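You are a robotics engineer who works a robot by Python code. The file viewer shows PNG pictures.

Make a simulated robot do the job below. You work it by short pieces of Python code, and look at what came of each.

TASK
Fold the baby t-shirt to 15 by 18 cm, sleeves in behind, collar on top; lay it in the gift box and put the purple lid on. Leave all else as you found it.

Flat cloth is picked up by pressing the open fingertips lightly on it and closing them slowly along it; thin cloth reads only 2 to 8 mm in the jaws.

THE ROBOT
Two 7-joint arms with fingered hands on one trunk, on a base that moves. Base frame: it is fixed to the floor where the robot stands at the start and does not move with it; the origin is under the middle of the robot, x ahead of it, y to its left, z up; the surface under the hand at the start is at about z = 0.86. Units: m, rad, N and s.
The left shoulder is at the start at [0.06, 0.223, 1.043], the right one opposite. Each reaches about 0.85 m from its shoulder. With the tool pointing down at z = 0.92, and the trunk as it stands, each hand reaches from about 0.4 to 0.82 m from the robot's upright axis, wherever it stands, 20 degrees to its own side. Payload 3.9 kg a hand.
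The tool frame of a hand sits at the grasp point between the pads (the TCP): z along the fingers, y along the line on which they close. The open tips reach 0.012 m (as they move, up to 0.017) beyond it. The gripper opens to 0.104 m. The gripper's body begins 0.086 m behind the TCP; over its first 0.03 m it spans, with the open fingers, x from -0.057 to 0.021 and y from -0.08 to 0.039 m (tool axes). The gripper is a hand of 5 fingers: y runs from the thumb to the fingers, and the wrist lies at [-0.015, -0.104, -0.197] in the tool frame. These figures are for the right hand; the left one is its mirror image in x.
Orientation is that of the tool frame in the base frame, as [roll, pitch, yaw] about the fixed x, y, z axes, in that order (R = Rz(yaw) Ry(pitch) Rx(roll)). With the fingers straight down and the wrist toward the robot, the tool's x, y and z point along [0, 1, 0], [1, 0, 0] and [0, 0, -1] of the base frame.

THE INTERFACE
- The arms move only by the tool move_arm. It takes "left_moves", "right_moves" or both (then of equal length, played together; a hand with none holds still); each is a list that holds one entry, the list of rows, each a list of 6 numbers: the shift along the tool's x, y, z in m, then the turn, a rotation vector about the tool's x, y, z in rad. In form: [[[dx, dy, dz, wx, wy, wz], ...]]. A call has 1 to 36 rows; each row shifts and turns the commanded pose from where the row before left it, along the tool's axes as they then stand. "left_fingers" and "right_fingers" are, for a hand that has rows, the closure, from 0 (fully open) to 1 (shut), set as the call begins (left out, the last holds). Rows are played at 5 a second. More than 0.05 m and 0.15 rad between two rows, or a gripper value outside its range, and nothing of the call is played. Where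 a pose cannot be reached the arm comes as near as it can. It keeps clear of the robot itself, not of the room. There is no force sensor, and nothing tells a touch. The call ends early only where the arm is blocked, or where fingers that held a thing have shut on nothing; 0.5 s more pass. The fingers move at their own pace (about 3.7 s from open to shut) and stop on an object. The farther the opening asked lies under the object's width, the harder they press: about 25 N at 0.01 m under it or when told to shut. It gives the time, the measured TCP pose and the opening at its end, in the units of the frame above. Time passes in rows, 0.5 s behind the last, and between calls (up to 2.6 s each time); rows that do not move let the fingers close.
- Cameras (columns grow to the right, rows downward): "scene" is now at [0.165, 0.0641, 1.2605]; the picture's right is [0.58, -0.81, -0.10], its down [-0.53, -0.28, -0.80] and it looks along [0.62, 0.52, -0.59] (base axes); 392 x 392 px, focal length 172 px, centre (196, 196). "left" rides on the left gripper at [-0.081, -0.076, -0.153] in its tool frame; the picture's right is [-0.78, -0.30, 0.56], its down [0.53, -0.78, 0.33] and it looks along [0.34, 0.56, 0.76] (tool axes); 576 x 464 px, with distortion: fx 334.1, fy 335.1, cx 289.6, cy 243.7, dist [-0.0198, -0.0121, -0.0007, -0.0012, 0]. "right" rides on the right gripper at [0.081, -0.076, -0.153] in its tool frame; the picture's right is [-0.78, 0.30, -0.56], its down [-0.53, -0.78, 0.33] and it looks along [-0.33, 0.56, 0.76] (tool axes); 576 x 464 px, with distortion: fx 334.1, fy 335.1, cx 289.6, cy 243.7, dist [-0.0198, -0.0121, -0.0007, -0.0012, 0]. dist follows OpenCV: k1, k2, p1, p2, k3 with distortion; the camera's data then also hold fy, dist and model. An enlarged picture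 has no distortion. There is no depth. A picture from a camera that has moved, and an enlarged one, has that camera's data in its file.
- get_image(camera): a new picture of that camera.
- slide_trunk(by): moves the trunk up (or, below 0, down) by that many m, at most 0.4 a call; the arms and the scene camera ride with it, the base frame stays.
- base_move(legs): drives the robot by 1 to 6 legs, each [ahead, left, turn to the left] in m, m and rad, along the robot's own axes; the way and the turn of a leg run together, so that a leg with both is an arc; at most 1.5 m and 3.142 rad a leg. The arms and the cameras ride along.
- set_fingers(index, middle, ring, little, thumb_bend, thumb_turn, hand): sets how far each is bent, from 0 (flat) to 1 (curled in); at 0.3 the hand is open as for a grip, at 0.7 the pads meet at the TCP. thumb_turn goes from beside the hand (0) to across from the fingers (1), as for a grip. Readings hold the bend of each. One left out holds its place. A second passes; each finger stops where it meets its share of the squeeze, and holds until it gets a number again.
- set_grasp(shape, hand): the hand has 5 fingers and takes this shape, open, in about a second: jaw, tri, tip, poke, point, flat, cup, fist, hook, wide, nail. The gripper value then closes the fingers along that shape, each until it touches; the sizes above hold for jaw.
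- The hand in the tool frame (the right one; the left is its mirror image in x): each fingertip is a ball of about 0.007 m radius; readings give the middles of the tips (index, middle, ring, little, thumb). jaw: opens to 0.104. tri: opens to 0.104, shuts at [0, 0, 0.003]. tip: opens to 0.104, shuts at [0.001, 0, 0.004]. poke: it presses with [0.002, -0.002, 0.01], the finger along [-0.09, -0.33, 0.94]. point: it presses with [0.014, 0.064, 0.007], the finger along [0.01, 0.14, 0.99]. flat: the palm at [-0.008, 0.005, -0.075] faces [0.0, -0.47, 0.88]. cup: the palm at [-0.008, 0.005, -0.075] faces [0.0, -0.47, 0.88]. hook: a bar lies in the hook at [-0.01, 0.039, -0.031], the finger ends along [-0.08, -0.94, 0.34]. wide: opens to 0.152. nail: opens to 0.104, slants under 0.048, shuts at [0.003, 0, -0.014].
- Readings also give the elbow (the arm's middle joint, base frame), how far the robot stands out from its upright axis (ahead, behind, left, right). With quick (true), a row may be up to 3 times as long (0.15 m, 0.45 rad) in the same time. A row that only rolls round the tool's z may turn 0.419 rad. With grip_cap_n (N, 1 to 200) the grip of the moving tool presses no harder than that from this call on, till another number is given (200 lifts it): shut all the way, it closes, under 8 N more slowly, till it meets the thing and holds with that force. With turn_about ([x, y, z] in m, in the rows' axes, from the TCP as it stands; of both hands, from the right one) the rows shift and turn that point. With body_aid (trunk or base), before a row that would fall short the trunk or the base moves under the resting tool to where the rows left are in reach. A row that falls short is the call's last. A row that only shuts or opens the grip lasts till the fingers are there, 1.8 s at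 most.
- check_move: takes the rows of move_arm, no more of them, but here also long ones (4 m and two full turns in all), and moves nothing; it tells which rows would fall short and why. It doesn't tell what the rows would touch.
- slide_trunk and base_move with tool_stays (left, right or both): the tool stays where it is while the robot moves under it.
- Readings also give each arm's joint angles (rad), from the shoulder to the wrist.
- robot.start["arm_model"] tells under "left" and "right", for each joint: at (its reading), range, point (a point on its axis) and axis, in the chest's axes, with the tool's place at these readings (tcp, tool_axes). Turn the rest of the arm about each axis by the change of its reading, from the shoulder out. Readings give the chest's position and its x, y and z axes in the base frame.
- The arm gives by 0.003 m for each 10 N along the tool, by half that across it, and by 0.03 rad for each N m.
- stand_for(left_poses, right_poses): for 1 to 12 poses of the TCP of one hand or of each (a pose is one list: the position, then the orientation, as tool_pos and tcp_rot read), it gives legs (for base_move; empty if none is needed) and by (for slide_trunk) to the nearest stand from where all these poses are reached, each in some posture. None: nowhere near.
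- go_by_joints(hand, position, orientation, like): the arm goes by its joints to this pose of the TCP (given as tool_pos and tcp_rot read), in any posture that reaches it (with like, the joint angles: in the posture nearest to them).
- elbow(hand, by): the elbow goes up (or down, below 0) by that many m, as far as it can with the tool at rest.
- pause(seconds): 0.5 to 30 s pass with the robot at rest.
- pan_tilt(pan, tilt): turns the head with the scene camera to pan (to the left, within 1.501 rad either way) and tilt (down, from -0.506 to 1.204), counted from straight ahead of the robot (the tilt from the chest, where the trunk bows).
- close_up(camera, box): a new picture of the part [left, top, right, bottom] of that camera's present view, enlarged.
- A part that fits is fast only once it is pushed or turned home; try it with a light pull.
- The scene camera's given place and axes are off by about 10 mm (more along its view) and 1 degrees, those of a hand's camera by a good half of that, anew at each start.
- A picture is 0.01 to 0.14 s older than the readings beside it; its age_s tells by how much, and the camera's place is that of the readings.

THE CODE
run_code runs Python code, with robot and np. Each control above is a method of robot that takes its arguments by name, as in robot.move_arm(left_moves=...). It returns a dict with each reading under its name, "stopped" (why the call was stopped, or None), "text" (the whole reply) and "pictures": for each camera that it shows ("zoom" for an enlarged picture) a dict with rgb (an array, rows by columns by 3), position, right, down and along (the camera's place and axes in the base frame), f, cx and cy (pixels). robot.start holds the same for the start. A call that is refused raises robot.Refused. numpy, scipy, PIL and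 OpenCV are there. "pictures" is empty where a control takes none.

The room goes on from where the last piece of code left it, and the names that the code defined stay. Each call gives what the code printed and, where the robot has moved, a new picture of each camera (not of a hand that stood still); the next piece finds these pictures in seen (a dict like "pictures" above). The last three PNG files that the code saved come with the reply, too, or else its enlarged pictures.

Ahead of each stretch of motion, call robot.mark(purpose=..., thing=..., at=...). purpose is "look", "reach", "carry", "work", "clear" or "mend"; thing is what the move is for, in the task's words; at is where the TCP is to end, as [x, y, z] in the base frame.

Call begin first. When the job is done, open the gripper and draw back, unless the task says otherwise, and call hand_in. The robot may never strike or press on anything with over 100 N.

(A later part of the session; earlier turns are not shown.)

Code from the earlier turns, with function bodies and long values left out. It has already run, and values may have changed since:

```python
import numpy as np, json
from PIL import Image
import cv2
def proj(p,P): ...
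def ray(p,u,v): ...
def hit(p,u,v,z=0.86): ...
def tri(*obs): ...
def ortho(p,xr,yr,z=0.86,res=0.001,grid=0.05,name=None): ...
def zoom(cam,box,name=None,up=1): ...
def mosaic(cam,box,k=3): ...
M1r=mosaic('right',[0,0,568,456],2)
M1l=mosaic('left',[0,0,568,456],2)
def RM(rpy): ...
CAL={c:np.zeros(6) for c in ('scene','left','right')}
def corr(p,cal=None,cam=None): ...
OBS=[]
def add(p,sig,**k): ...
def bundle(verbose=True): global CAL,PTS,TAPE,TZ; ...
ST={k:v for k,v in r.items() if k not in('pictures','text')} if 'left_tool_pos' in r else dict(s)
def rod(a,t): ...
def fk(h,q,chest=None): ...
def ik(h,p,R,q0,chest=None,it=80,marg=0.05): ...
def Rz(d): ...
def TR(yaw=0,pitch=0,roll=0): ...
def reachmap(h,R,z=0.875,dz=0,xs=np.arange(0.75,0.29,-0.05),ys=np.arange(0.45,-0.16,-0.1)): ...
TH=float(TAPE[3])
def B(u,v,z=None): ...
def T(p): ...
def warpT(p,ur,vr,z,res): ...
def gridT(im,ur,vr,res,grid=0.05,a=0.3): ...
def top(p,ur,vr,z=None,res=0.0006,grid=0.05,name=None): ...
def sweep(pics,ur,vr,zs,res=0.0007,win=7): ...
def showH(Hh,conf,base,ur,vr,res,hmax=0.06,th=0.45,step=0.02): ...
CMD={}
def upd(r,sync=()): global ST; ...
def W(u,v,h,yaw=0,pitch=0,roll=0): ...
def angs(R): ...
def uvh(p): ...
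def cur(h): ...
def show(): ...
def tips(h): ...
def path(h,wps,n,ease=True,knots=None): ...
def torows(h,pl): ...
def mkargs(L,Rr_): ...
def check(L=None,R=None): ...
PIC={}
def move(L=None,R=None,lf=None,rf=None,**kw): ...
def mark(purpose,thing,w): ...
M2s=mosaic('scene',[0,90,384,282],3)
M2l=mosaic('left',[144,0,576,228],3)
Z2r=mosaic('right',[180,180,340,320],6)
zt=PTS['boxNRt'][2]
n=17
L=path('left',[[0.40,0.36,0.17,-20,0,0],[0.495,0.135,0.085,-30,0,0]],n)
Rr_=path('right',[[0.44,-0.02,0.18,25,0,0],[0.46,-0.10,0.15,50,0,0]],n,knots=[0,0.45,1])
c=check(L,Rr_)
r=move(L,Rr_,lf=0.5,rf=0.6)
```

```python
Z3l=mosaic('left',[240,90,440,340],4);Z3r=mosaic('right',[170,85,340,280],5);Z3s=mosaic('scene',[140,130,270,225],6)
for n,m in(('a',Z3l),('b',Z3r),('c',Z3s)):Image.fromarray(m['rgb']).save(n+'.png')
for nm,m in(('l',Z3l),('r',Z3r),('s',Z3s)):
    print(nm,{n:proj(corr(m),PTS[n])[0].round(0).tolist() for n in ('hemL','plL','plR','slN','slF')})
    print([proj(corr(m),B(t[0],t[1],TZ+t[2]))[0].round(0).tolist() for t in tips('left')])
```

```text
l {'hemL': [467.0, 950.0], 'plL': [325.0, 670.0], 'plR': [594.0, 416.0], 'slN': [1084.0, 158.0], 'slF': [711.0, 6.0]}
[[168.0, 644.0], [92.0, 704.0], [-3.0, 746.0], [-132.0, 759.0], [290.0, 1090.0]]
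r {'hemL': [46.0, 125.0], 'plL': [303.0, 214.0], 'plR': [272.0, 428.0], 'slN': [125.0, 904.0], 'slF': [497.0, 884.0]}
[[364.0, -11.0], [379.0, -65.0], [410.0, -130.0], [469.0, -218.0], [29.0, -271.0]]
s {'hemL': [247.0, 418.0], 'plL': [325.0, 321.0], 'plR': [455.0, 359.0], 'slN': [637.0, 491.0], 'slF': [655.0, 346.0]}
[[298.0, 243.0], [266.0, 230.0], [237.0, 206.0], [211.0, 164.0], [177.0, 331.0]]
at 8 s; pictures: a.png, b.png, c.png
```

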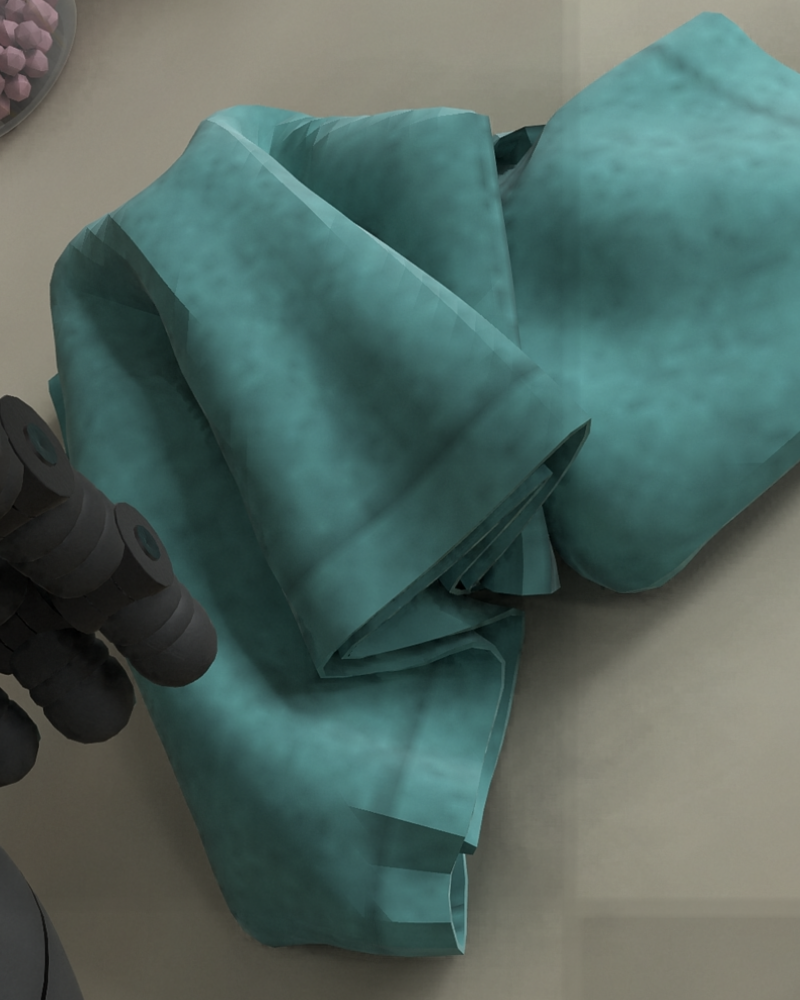

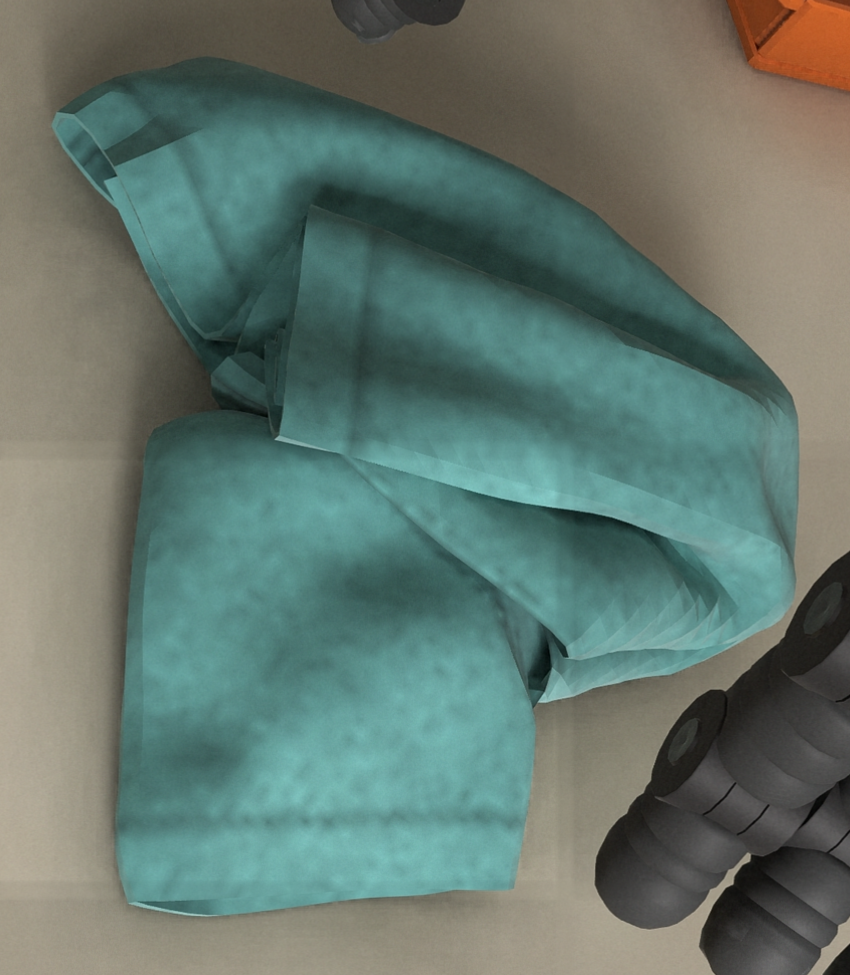

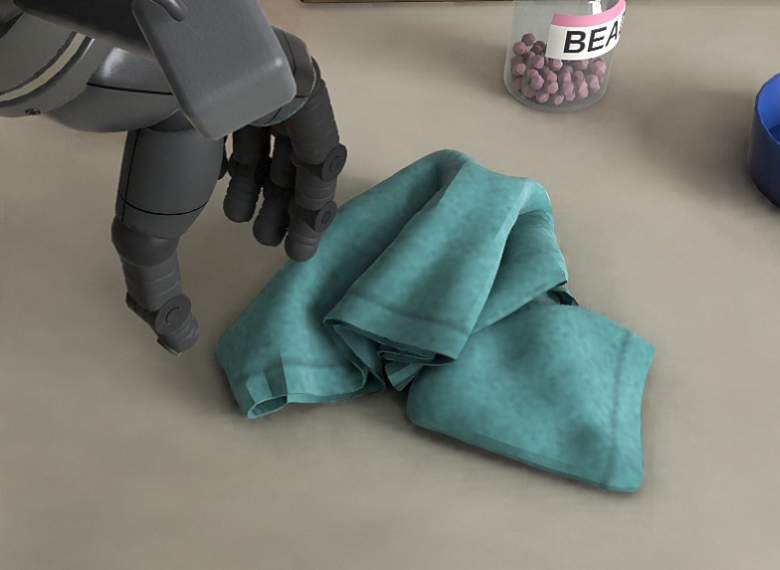

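```python
add(Z3l,3,hemL=(465,953),plL=(323,676),plR=(591,419))
add(Z3r,3,hemL=(53,125),plL=(310,206),plR=(276,440),slN=(128,903),slF=(513,888))
add(Z3s,3,hemL=(250,418),plL=(326,320),plR=(456,360),slN=(638,491),slF=(655,346))
add(dict(PIC['right']),1,t60=(40,246))
OBS.pop()
bundle(False);print(TZ,{n:uvh(PTS[n]).round(4) for n in('hemL','plL','plR')},CAL)
mark('reach','baby t-shirt (left hem corner)',[0.500,0.125,0.012])
r=robot.elbow(hand='left',by=0.12);upd(r);show()
L=path('left',[[0.500,0.125,0.0125,-30,3,0]],7)
r=move(L)
print(ST['left_fingertips'],ST['left_bend']);print(tips('left').round(4))
```

```text
Traceback (most recent call last):
  File "code17", line 5, in <module>
    add(dict(PIC['right']),1,t60=(40,246))
             ~~~^^^^^^^^^
KeyError: 'right'
at 8 s; pictures: none, as the robot has not moved
```

```python
bundle(False);print(TZ,{n:uvh(PTS[n]).round(4) for n in('hemL','plL','plR')},CAL)
mark('reach','baby t-shirt (left hem corner)',[0.500,0.125,0.012])
r=robot.elbow(hand='left',by=0.12);upd(r);show()
L=path('left',[[0.500,0.125,0.0125,-30,3,0]],7)
r=move(L)
print(ST['left_fingertips'],ST['left_bend']);print(tips('left').round(4))
```

```text
0.862256998952324 {'hemL': array([0.4899, 0.1341, 0.0032]), 'plL': array([0.5332, 0.1043, 0.0253]), 'plR': array([0.5063, 0.0436, 0.0349])} {'scene': array([ 0.00281557, -0.01174827,  0.0225531 ,  0.01040485,  0.00017092,
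       -0.01968025]), 'left': array([-0.00057619,  0.00226421,  0.00193012, -0.00134024,  0.00345112,
        0.0043777 ]), 'right': array([-0.00353757,  0.00064349,  0.00457369, -0.00872946, -0.00250266,
       -0.00448188])}
left uvh [0.4957 0.1343 0.0846] ang [-30.   -0.2   0.1] err [ 0.7 -0.7 -0.4] w 0.0521 jaw q [2.028, 0.752, -1.557, 2.025, 1.382, -1.203, 0.826] elbow [0.308 0.483 0.251]
right uvh [ 0.4607 -0.1009  0.1495] ang [49.9 -0.1 -0. ] err [ 0.7 -0.9 -0.5] w 0.0415 jaw q [1.96, 0.965, -1.257, 1.995, -1.393, 1.326, -2.909] elbow [ 0.264 -0.431  0.229]
stopped None clock 9.3 chest [0.028 0.049 0.187]
left uvh [0.5001 0.1239 0.0128] ang [-30.2   2.7  -0.1] err [ 0.1 -1.1  0.3] w 0.0521 jaw q [1.866, 0.754, -1.62, 2.087, 1.117, -1.096, 0.939] elbow [0.315 0.483 0.209]
right uvh [ 0.4604 -0.1008  0.1497] ang [49.9 -0.   0. ] err [ 0.4 -0.8 -0.3] w 0.0415 jaw q [1.96, 0.965, -1.257, 1.995, -1.395, 1.326, -2.908] elbow [ 0.264 -0.431  0.229]
stopped None clock 11.1 chest [0.028 0.049 0.187]
[[-0.005, 0.0339, 0.0041], [0.0112, 0.0331, 0.0047], [0.0274, 0.0337, 0.0002], [0.0418, 0.0359, -0.0132], [-0.0003, -0.034, 0.0027]] [0.5, 0.5, 0.5, 0.5, 0.5, 1.0]
[[0.527  0.1024 0.0104]
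 [0.5345 0.1168 0.0097]
 [0.543  0.1306 0.0142]
 [0.5516 0.1423 0.0277]
 [0.4707 0.1406 0.0085]]
at 11 s; pictures: scene, left
```

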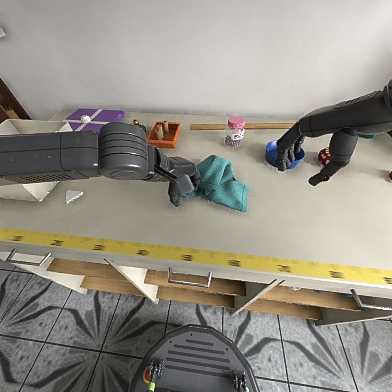

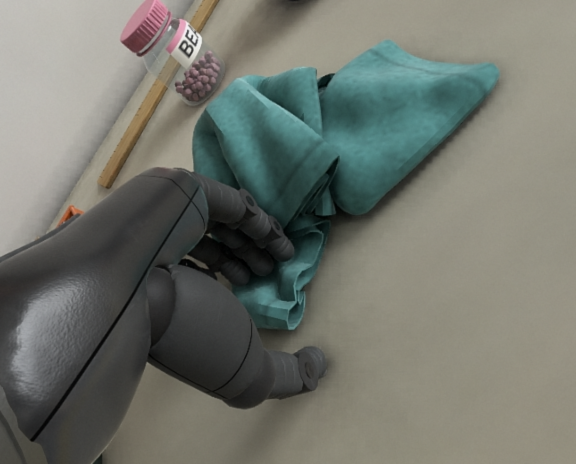

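```python
za=zoom('left',[200,200,380,400],'a.png',1.6)
zb=zoom('right',[130,30,290,190],'b.png',1.8)
zc=zoom('scene',[150,160,225,225],'c.png',2)
```

```text
at 11 s; pictures: a.png, b.png, c.png
```

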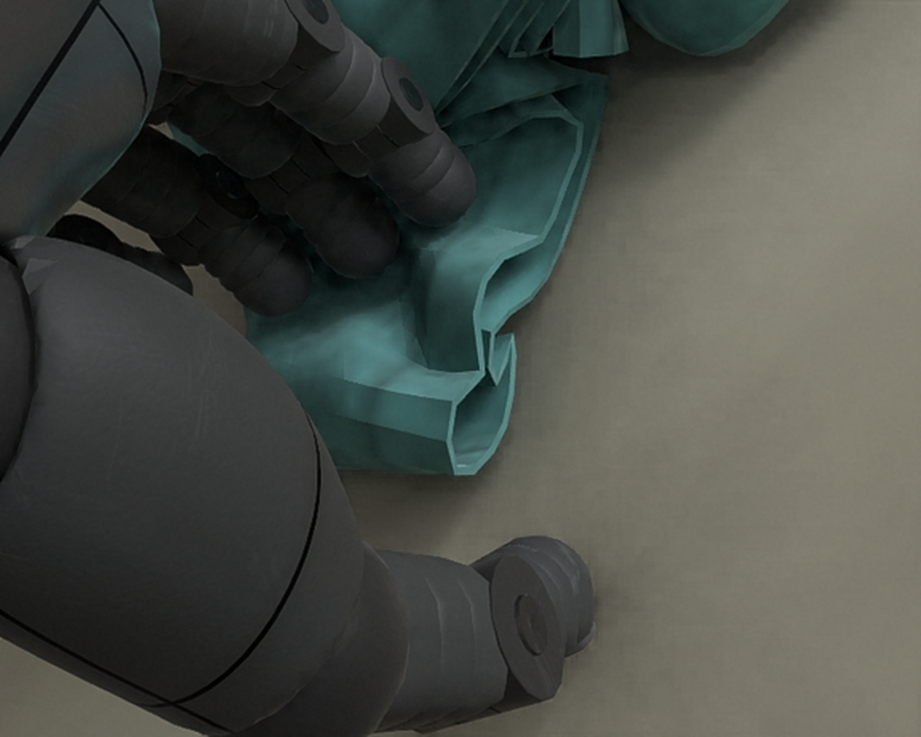

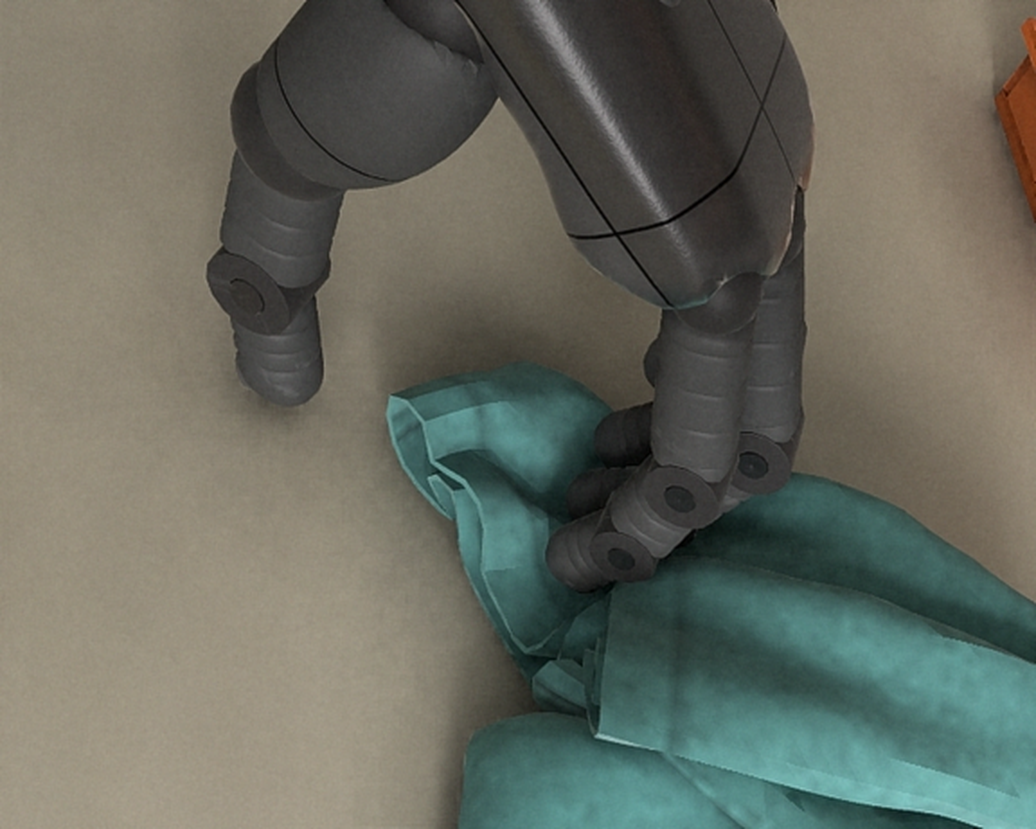

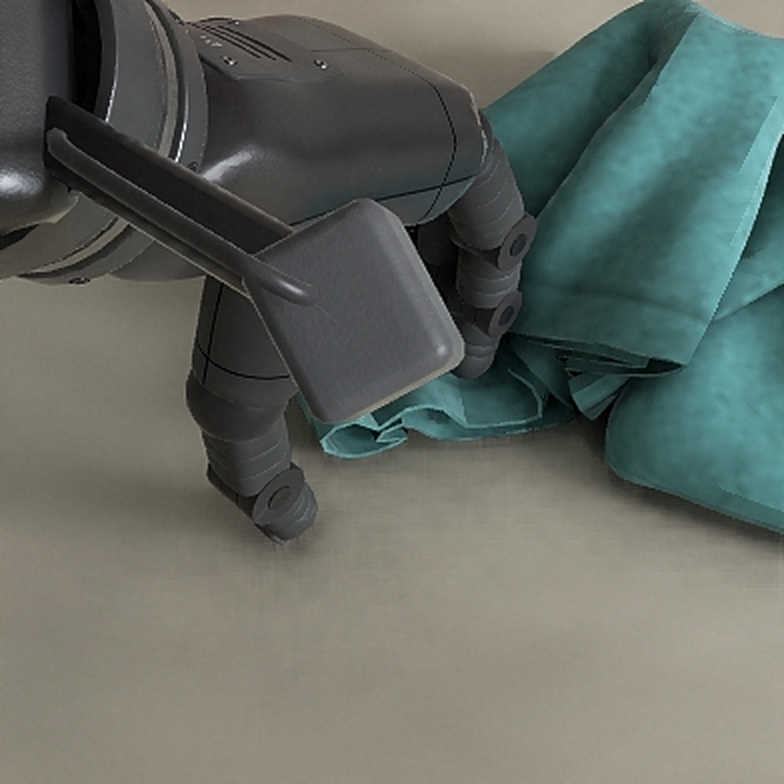

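```python
mark('reach','baby t-shirt (left hem corner)',[0.500,0.125,0.012])
L=path('left',[[0.500,0.125,0.0118,-30,3,0]],10)
r=move(L,lf=1.0)
print(ST['left_fingertips'],ST['left_bend']);print(tips('left').round(4))
za=zoom('left',[200,200,380,400],'a.png',1.5)
zb=zoom('right',[130,30,290,190],'b.png',1.7)
```

```text
left uvh [0.5    0.1244 0.0123] ang [-30.2   2.7  -0.1] err [-0.  -0.6  0.5] w 0.0 jaw q [1.864, 0.756, -1.62, 2.087, 1.117, -1.094, 0.939] elbow [0.315 0.483 0.209]
right uvh [ 0.4604 -0.1008  0.1497] ang [49.9 -0.   0. ] err [ 0.4 -0.8 -0.3] w 0.0415 jaw q [1.96, 0.965, -1.257, 1.995, -1.395, 1.326, -2.909] elbow [ 0.264 -0.431  0.229]
stopped None clock 15.6 chest [0.028 0.049 0.187]
[[-0.0063, 0.0033, 0.0033], [0.0099, -0.0003, 0.0037], [0.0273, 0.0002, 0.0006], [0.042, 0.0014, -0.0119], [0.0008, -0.0074, 0.0039]] [0.68, 0.71, 0.72, 0.72, 0.7, 1.0]
[[0.4998 0.1172 0.0092]
 [0.5048 0.133  0.0086]
 [0.5139 0.1479 0.0117]
 [0.5218 0.1603 0.0242]
 [0.4942 0.1287 0.0081]]
at 16 s; pictures: scene, left, a.png, b.png
```

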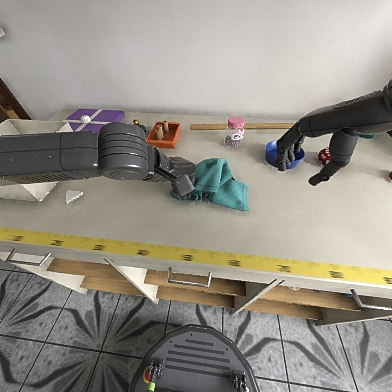

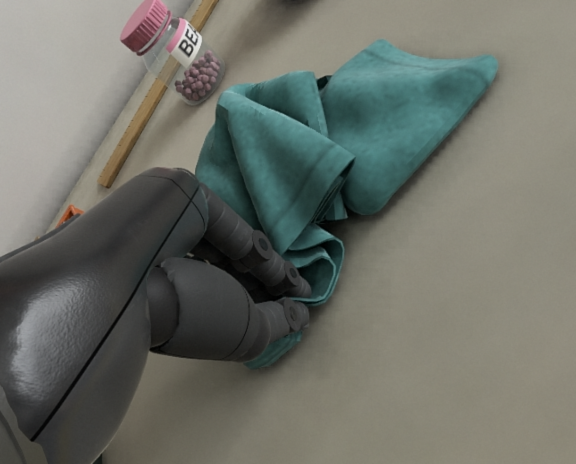

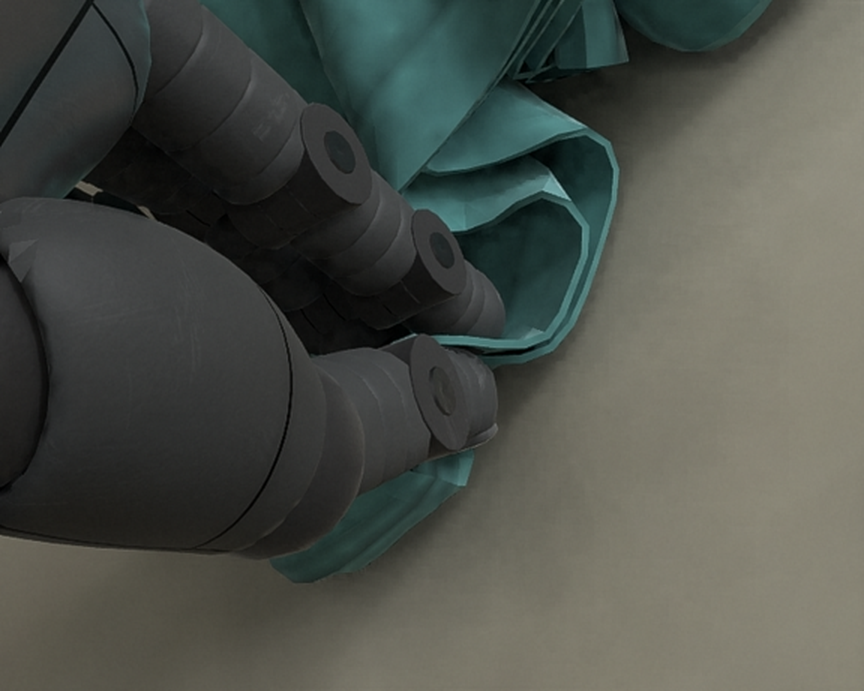

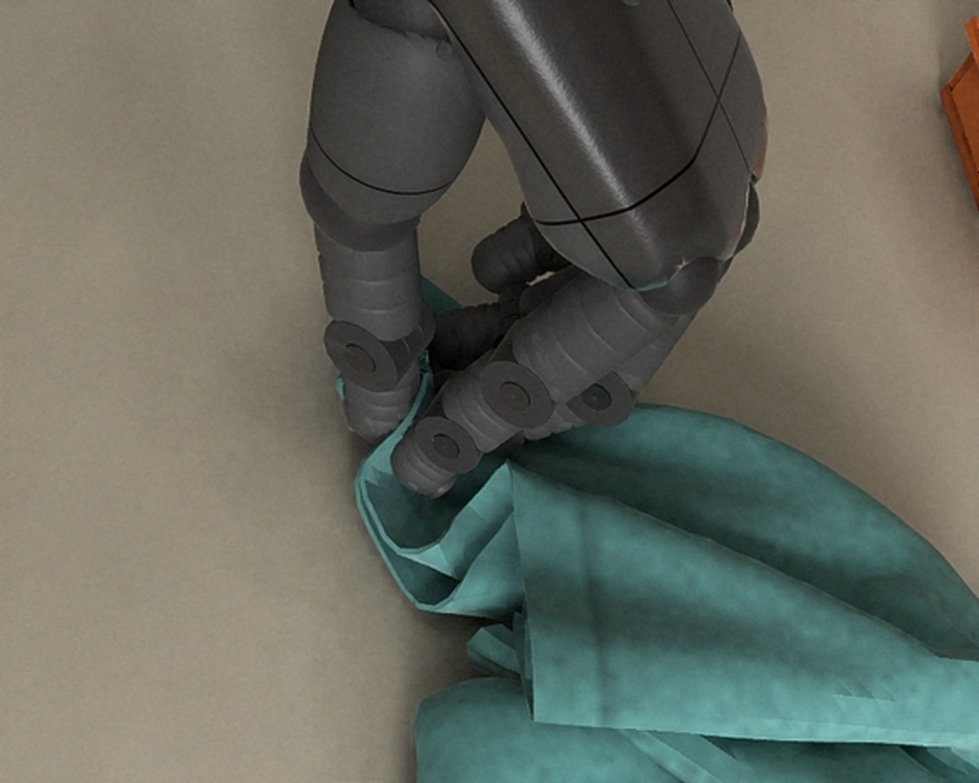

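```python
L=path('left',[[0.502,0.13,0.05,-30,3,0],[0.51,0.19,0.15,-30,10,0]],11)
mark('work','baby t-shirt (shake out the hem)',L[-1])
r=move(L)
print(ST['left_fingertips'],ST['left_bend'])
zc=zoom('scene',[130,100,290,240],'c.png',2.2)
```

```text
left uvh [0.5102 0.1895 0.1501] ang [-30.1   9.8   0.2] err [ 0.2 -0.5  0.1] w 0.0 jaw q [2.063, 0.951, -1.454, 2.044, 1.429, -1.147, 0.663] elbow [0.259 0.528 0.249]
right uvh [ 0.4605 -0.1005  0.1497] ang [49.9 -0.   0. ] err [ 0.5 -0.5 -0.3] w 0.0415 jaw q [1.955, 0.965, -1.26, 1.995, -1.396, 1.323, -2.911] elbow [ 0.263 -0.432  0.23 ]
stopped None clock 18.5 chest [0.027 0.049 0.189]
[[-0.0063, 0.0033, 0.0033], [0.0099, -0.0003, 0.0037], [0.0273, 0.0002, 0.0006], [0.042, 0.0014, -0.0119], [0.0011, -0.0075, 0.0042]] [0.68, 0.71, 0.72, 0.72, 0.7, 1.0]
at 19 s; pictures: scene, left, c.png
```

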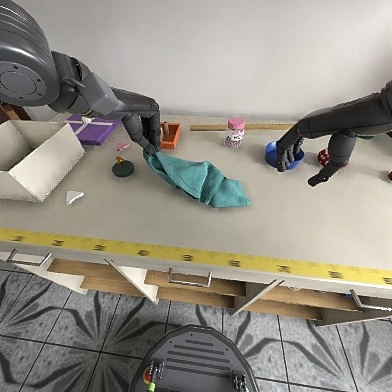

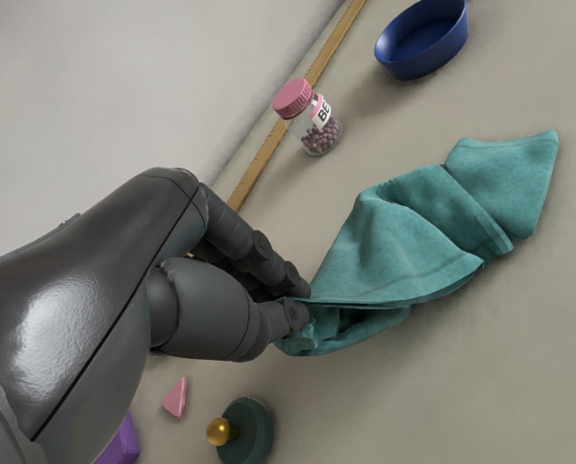

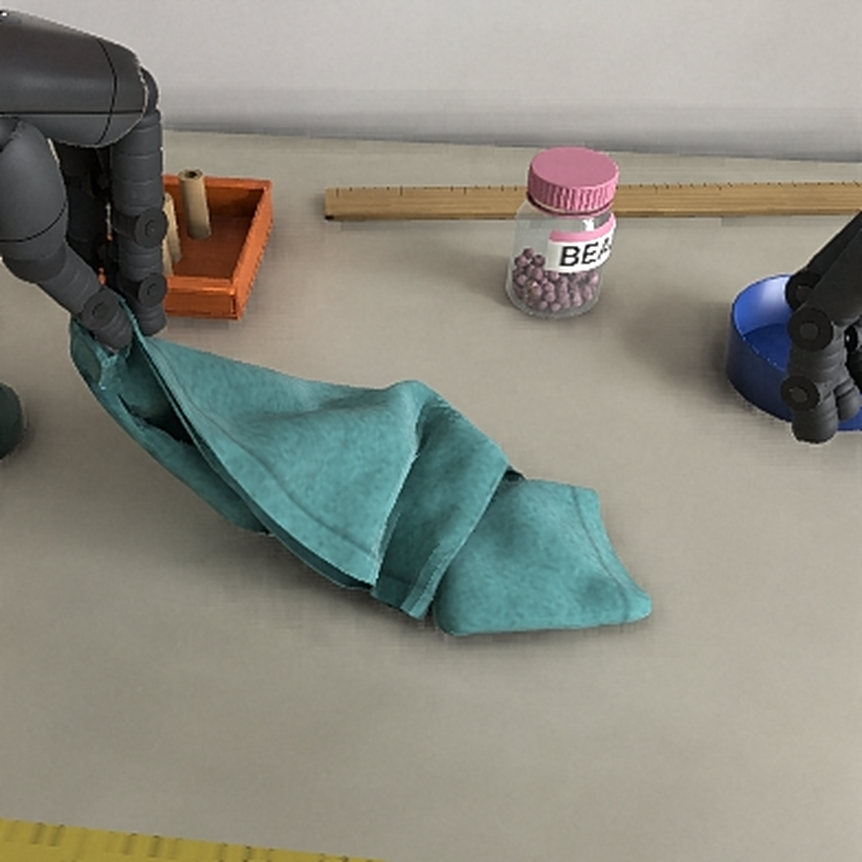

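```python
Z4l=mosaic('left',[260,110,572,370],3);Z4r=mosaic('right',[150,0,340,280],4);Z4s=mosaic('scene',[135,135,265,220],6)
for n,m in(('a',Z4l),('b',Z4r),('c',Z4s)):Image.fromarray(m['rgb']).save(n+'.png')
```

```text
at 19 s; pictures: a.png, b.png, c.png
```

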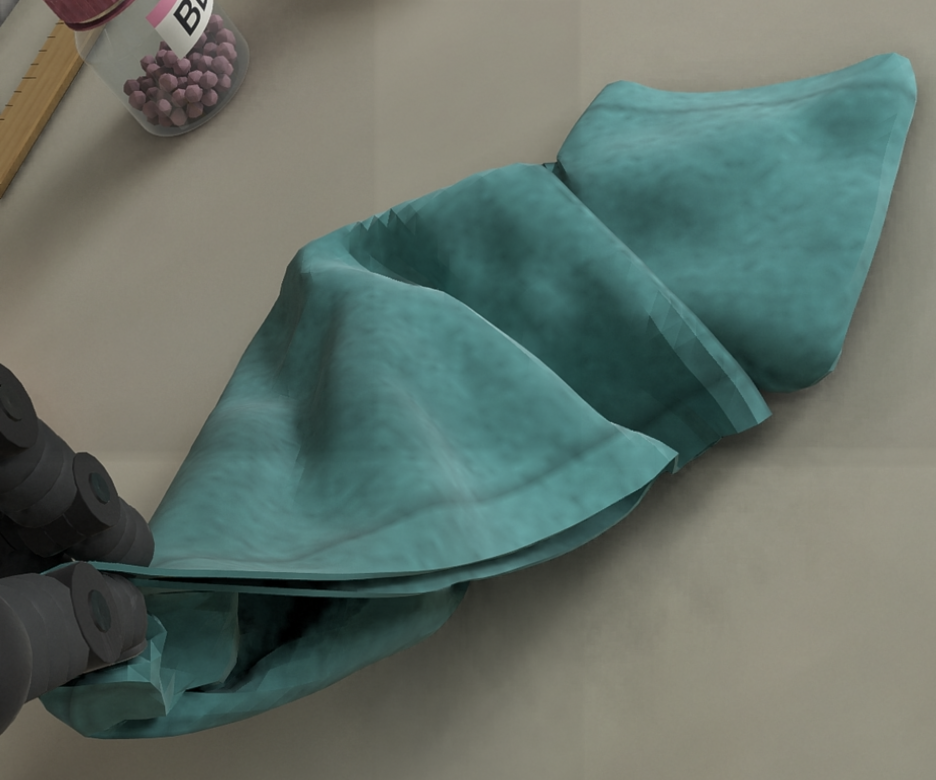

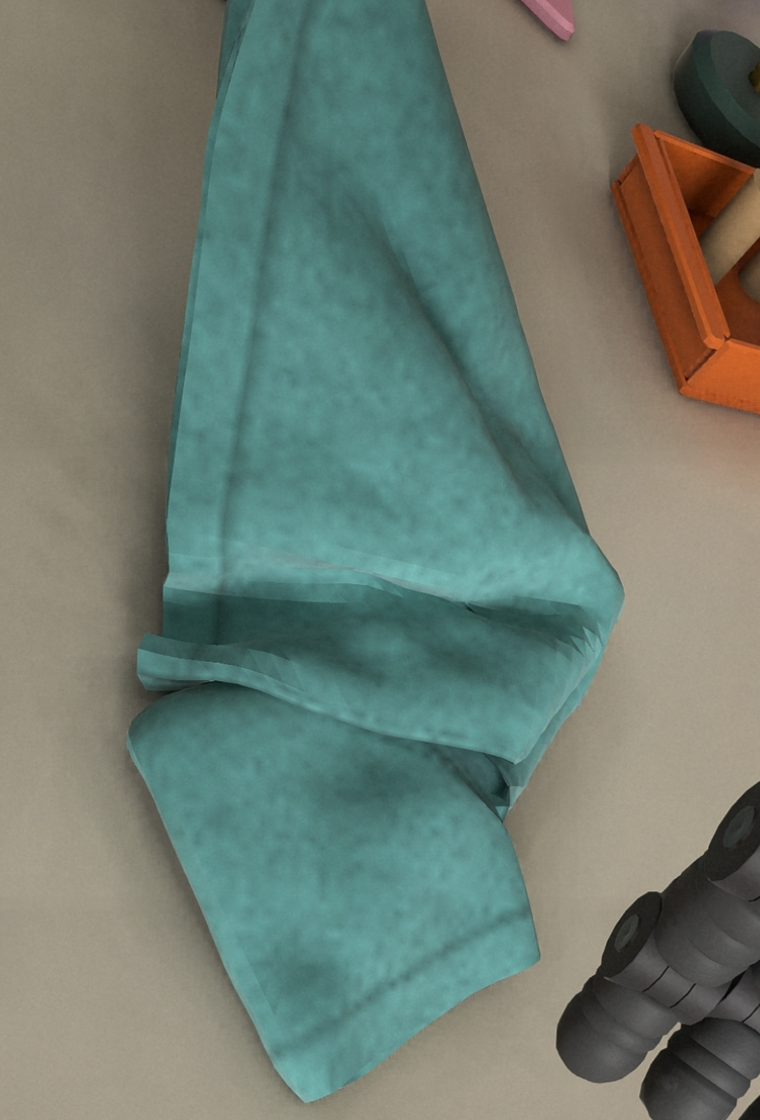

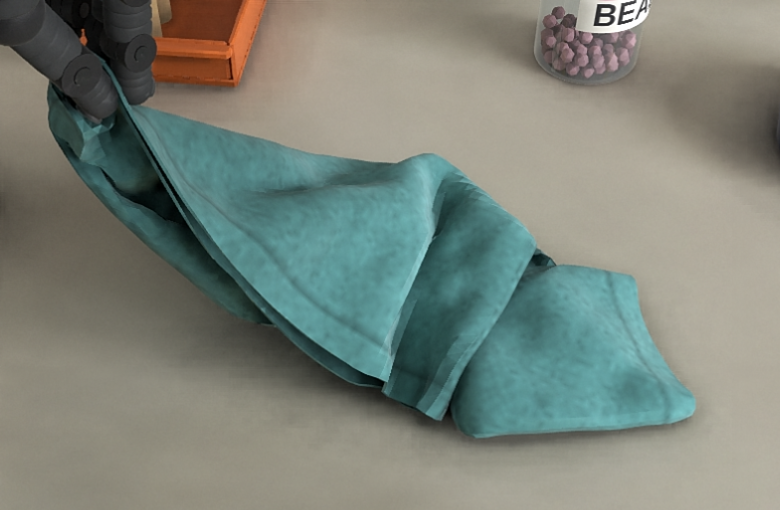

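```python
def t3(*o):
    X,e=tri(*[(corr(p),u,v) for p,u,v in o]);return uvh(X).round(4),e
print('corner',t3((Z4l,771,415),(Z4r,138,655),(Z4s,441,420)))
print('pleat',t3((Z4l,678,454),(Z4r,166,583),(Z4s,385,381)))
print('seam top',t3((Z4l,540,166),(Z4r,517,762),(Z4s,536,250)))
print('sleeve fold',t3((Z4l,832,372),(Z4r,130,748),(Z4s,476,437)))
ur,vr=(0.43,0.70),(-0.08,0.22);res=0.0004
Hh,cf=sweep([Z4s,Z4r,Z4l],ur,vr,np.arange(TZ,TZ+0.13,0.002),res=res,win=9)
Hs=cv2.medianBlur(Hh.astype(np.float32),5)
base=warpT(corr(Z4l),ur,vr,TZ+0.015,res)
Image.fromarray(showH(Hs,cf,base,ur,vr,res,hmax=0.1,th=0.4,step=0.012)).save('a.png')
```

```text
corner (array([0.4761, 0.0625, 0.0113]), [0.0014, 0.002, 0.0029])
pleat (array([0.4881, 0.0844, 0.0159]), [0.0005, 0.0015, 0.0019])
seam top (array([0.5593, 0.0224, 0.0377]), [0.0016, 0.0028, 0.0015])
sleeve fold (array([0.4733, 0.0439, 0.0024]), [0.0009, 0.0006, 0.0005])
at 19 s; pictures: a.png
```

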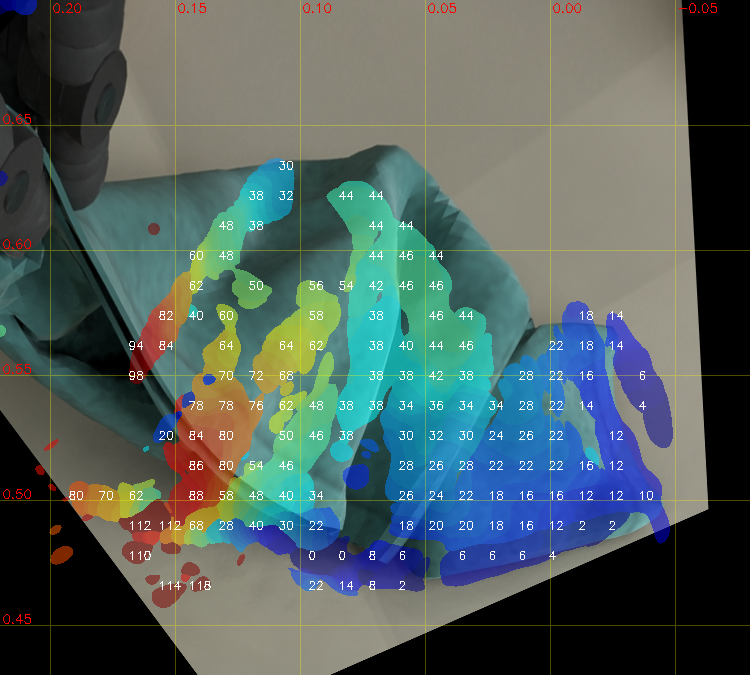

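```python
L=path('left',[[0.51,0.185,0.22,-30,15,0],[0.51,0.165,0.30,-30,22,0]],10)
check(L)
mark('work','baby t-shirt (shake out the hem)',L[-1])
r=move(L)
zc=zoom('scene',[110,40,290,240],'c.png',2.2)
```

```text
every row is in reach
left fingertips at the last pose, as now bent (base frame): [[0.468, 0.258, 1.16], [0.47, 0.275, 1.158], [0.474, 0.291, 1.161], [0.476, 0.306, 1.174], [0.461, 0.268, 1.156]]
left uvh [0.5109 0.1639 0.2998] ang [-30.2  21.8   0.2] err [ 0.9 -1.1 -0.2] w 0.0 jaw q [2.279, 0.848, -1.33, 1.885, 1.529, -1.203, 0.658] elbow [0.26  0.506 0.302]
right uvh [ 0.4604 -0.1006  0.1497] ang [49.9 -0.   0. ] err [ 0.4 -0.6 -0.3] w 0.0415 jaw q [1.96, 0.965, -1.257, 1.993, -1.395, 1.326, -2.909] elbow [ 0.264 -0.431  0.229]
stopped None clock 21.1 chest [0.028 0.049 0.187]
at 22 s; pictures: scene, left, c.png
```

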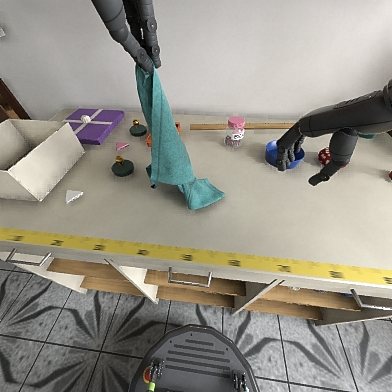

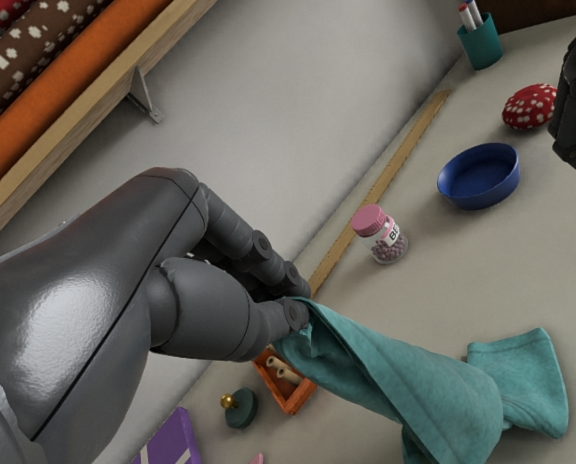

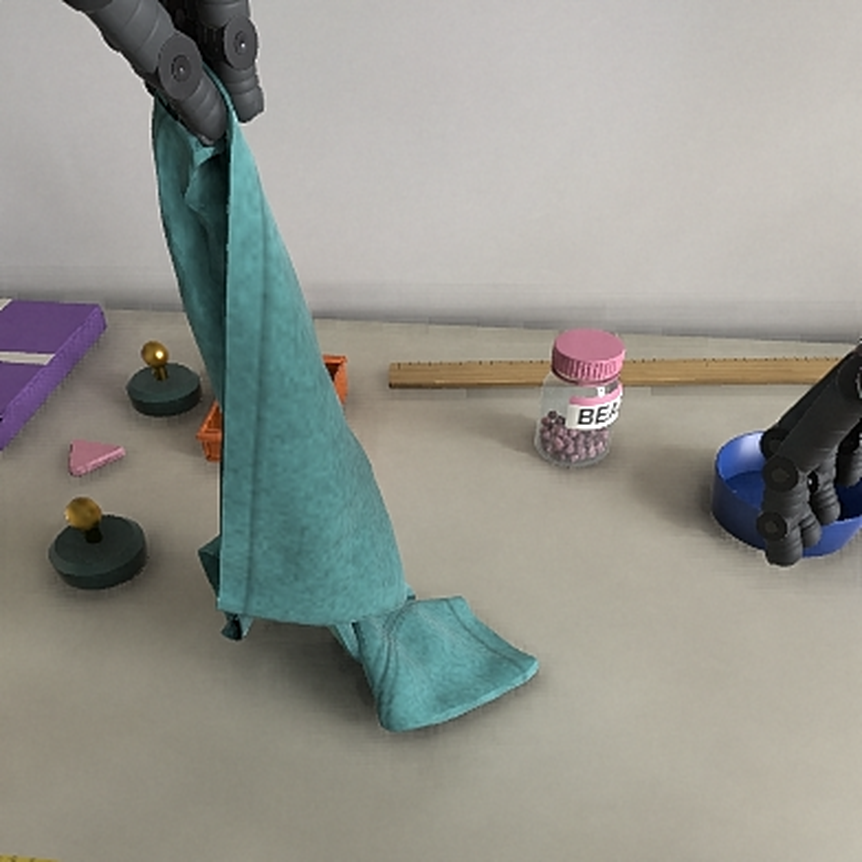

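```python
Z5l=mosaic('left',[260,280,576,464],3);Z5r=mosaic('right',[100,0,340,240],4);Z5s=mosaic('scene',[125,90,235,220],6)
for n,m in(('a',Z5l),('b',Z5r),('c',Z5s)):Image.fromarray(m['rgb']).save(n+'.png')
```

```text
at 22 s; pictures: a.png, b.png, c.png
```

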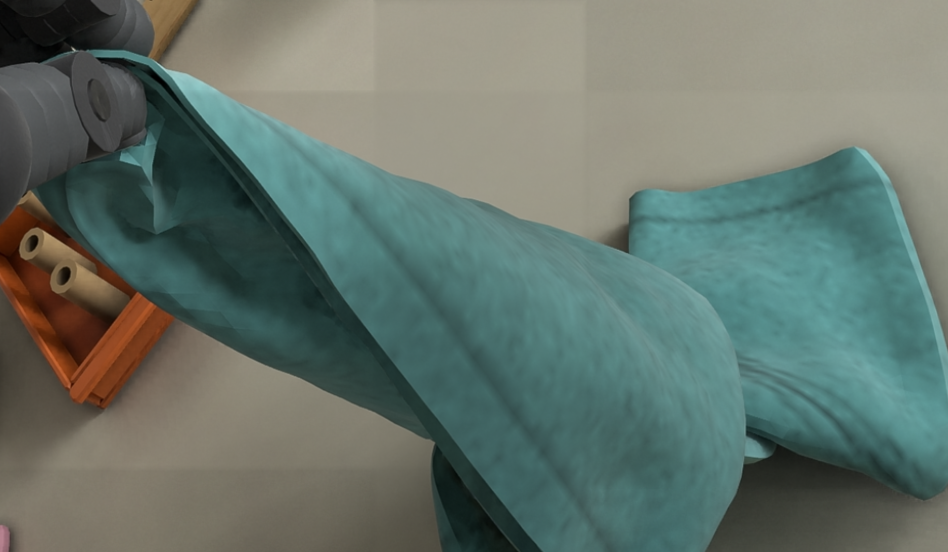

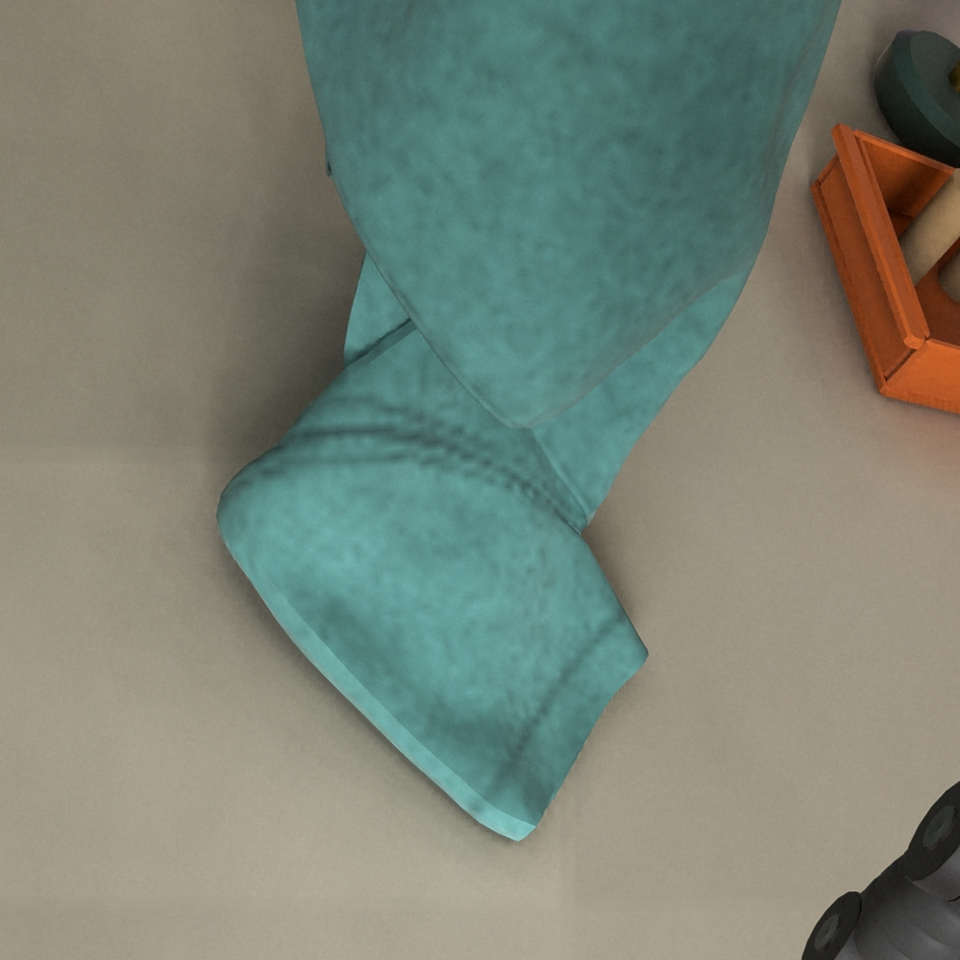

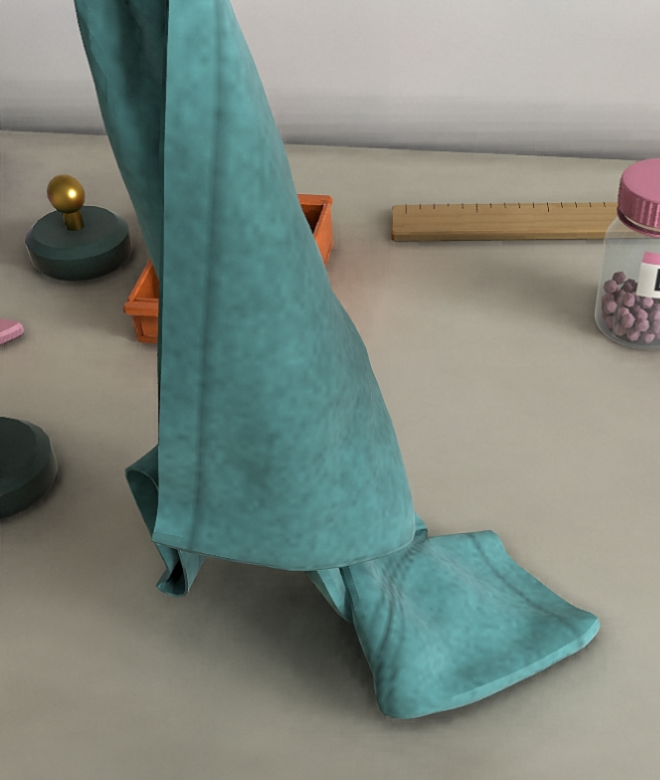

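```python
print('corner',t3((Z5r,329,176),(Z5s,154,541)))
print('armpit',t3((Z5r,584,530),(Z5s,428,533)))
print('cuff top',t3((Z5r,522,838),(Z5s,598,628),(Z5l,860,149)))
print('cuff low',t3((Z5r,648,655),(Z5s,495,532),(Z5l,632,194)))
print('shoulder',t3((Z5r,218,510),(Z5s,392,717),(Z5l,926,498)))
# seam points by epipolar search along the silhouette
seamR=np.array([(333,180),(345,212),(366,252),(412,320),(450,368),(490,412),(520,428),(560,408),(640,345),(700,298)],float)
seamS=np.array([(156,541),(200,553),(250,564),(300,571),(345,567),(390,553),(412,540),(414,515)],float)
def dens(a,k=12): return np.concatenate([np.linspace(a[i],a[i+1],k,endpoint=False) for i in range(len(a)-1)])
cs,cr=corr(Z5s),corr(Z5r)
for q in seamS:
    c_=[tri((cs,*q),(cr,*w)) for w in dens(seamR)]
    i=int(np.argmin([x[1][0] for x in c_]));print(q,dens(seamR)[i].round(),uvh(c_[i][0]).round(3),c_[i][1])
za=zoom('right',[160,45,256,145],'a.png',1.6)
zc=zoom('scene',[135,155,201,221],'c.png',2.2)
```

```text
corner (array([0.5101, 0.2146, 0.0293]), [0.0133, 0.0133])
armpit (array([0.5504, 0.1001, 0.0252]), [0.0001, 0.0001])
cuff top (array([0.5204, 0.0176, 0.0028]), [0.0003, 0.0005, 0.0007])
cuff low (array([0.5731, 0.0714, 0.0078]), [0.0008, 0.0019, 0.0013])
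shoulder (array([0.4583, 0.1072, 0.0042]), [0.0006, 0.0022, 0.0017])
[156. 541.] [580. 392.] [ 0.7    0.312 -0.151] [0.0007, 0.0007]
[200. 553.] [557. 410.] [ 0.652  0.259 -0.107] [0.0004, 0.0004]
[250. 564.] [530. 423.] [ 0.603  0.21  -0.062] [0.0002, 0.0002]
[300. 571.] [341. 201.] [0.474 0.141 0.074] [0.0, 0.0]
[345. 567.] [385. 280.] [0.481 0.125 0.071] [0.0002, 0.0002]
[390. 553.] [352. 225.] [0.458 0.103 0.104] [0.0, 0.0]
[412. 540.] [500. 417.] [0.509 0.102 0.061] [0.0001, 0.0001]
[414. 515.] [550. 413.] [0.52  0.102 0.065] [0.0002, 0.0002]
at 22 s; pictures: a.png, c.png
```

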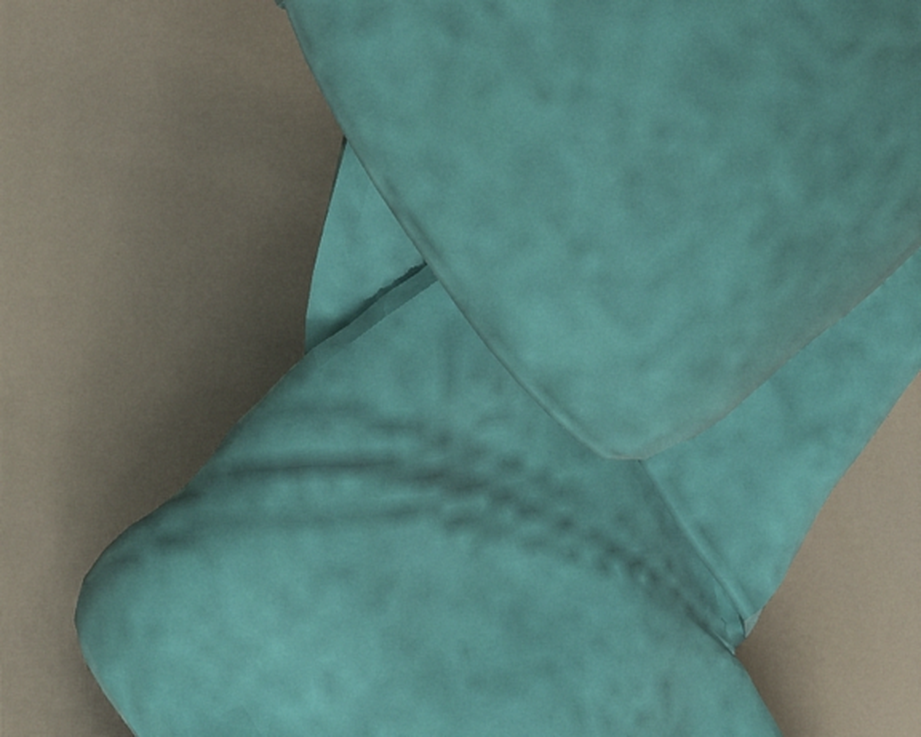

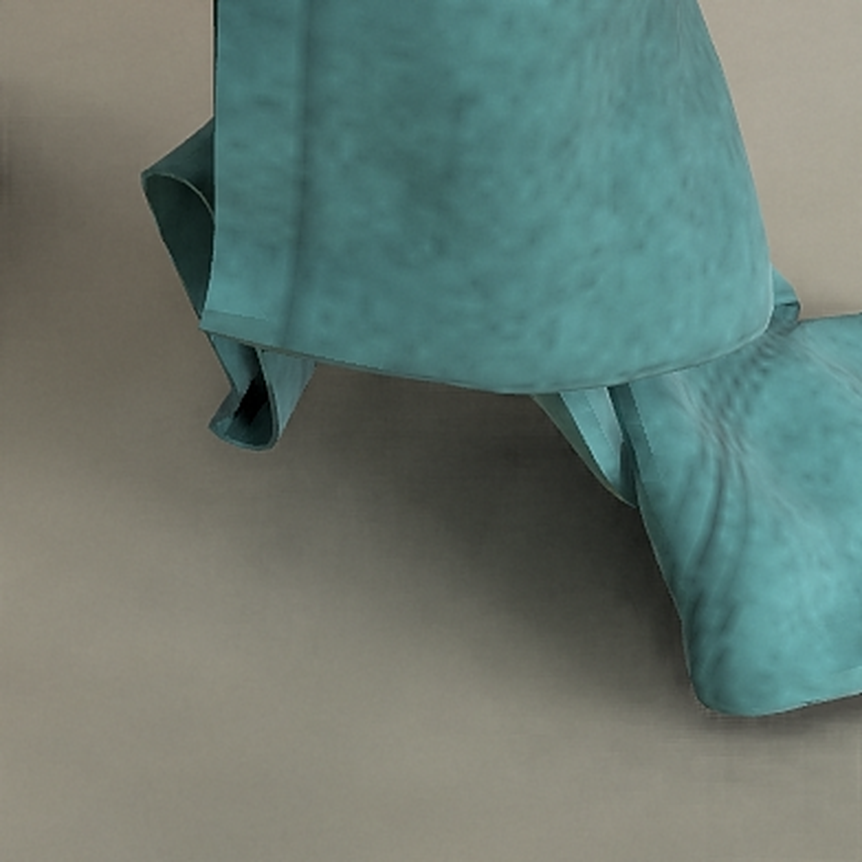

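```python
cl=corr(Z5l)
hemS=np.array([(172,0),(166,100),(163,220),(160,350),(159,470),(158,520),(154,541)],float)
hemLf=np.array([(160,68),(215,135),(272,205),(330,282),(385,355),(440,422),(490,488),(541,551)],float)
hd=dens(hemS,30)
for q in hemLf:
    c_=[tri((cl,*q),(cs,*w)) for w in hd]
    i=int(np.argmin([x[1][0] for x in c_]));print(q,hd[i].round(),uvh(c_[i][0]).round(3),c_[i][1])
for hh in (0.08,0.09,0.10,0.11,0.12,0.13):
    X=hit(cs,154,541,TZ+hh);print(hh,uvh(X).round(3),np.linalg.norm(X-CMD['left'][0]).round(3),proj(cr,X)[0].round(),proj(cl,X)[0].round())
Image.fromarray(robot.get_image(camera='right')['pictures']['right']['rgb']).save('a.png')
```

```text
[160.  68.] [172.   0.] [0.529 0.163 0.261] [0.0106, 0.0106]
[215. 135.] [172.   0.] [0.509 0.162 0.263] [0.0035, 0.0035]
[272. 205.] [170.  33.] [0.494 0.162 0.257] [0.0001, 0.0001]
[330. 282.] [165. 124.] [0.49  0.167 0.235] [0.0001, 0.0001]
[385. 355.] [163. 212.] [0.488 0.172 0.211] [0.0, 0.0]
[440. 422.] [161. 289.] [0.484 0.176 0.187] [0.0001, 0.0001]
[490. 488.] [160. 362.] [0.48  0.181 0.163] [0.0001, 0.0001]
[541. 551.] [159. 434.] [0.476 0.185 0.135] [0.0001, 0.0001]
0.08 [0.478 0.199 0.08 ] 0.225 [316. -22.] [589. 645.]
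0.09 [0.468 0.194 0.09 ] 0.216 [290. -61.] [619. 654.]
0.1 [0.459 0.189 0.1  ] 0.208 [ 262. -104.] [653. 665.]
0.11 [0.449 0.185 0.11 ] 0.2 [ 231. -152.] [691. 676.]
0.12 [0.439 0.18  0.12 ] 0.194 [ 196. -206.] [733. 689.]
0.13 [0.43  0.175 0.13 ] 0.188 [ 157. -266.] [780. 703.]
at 22 s; pictures: a.png
```

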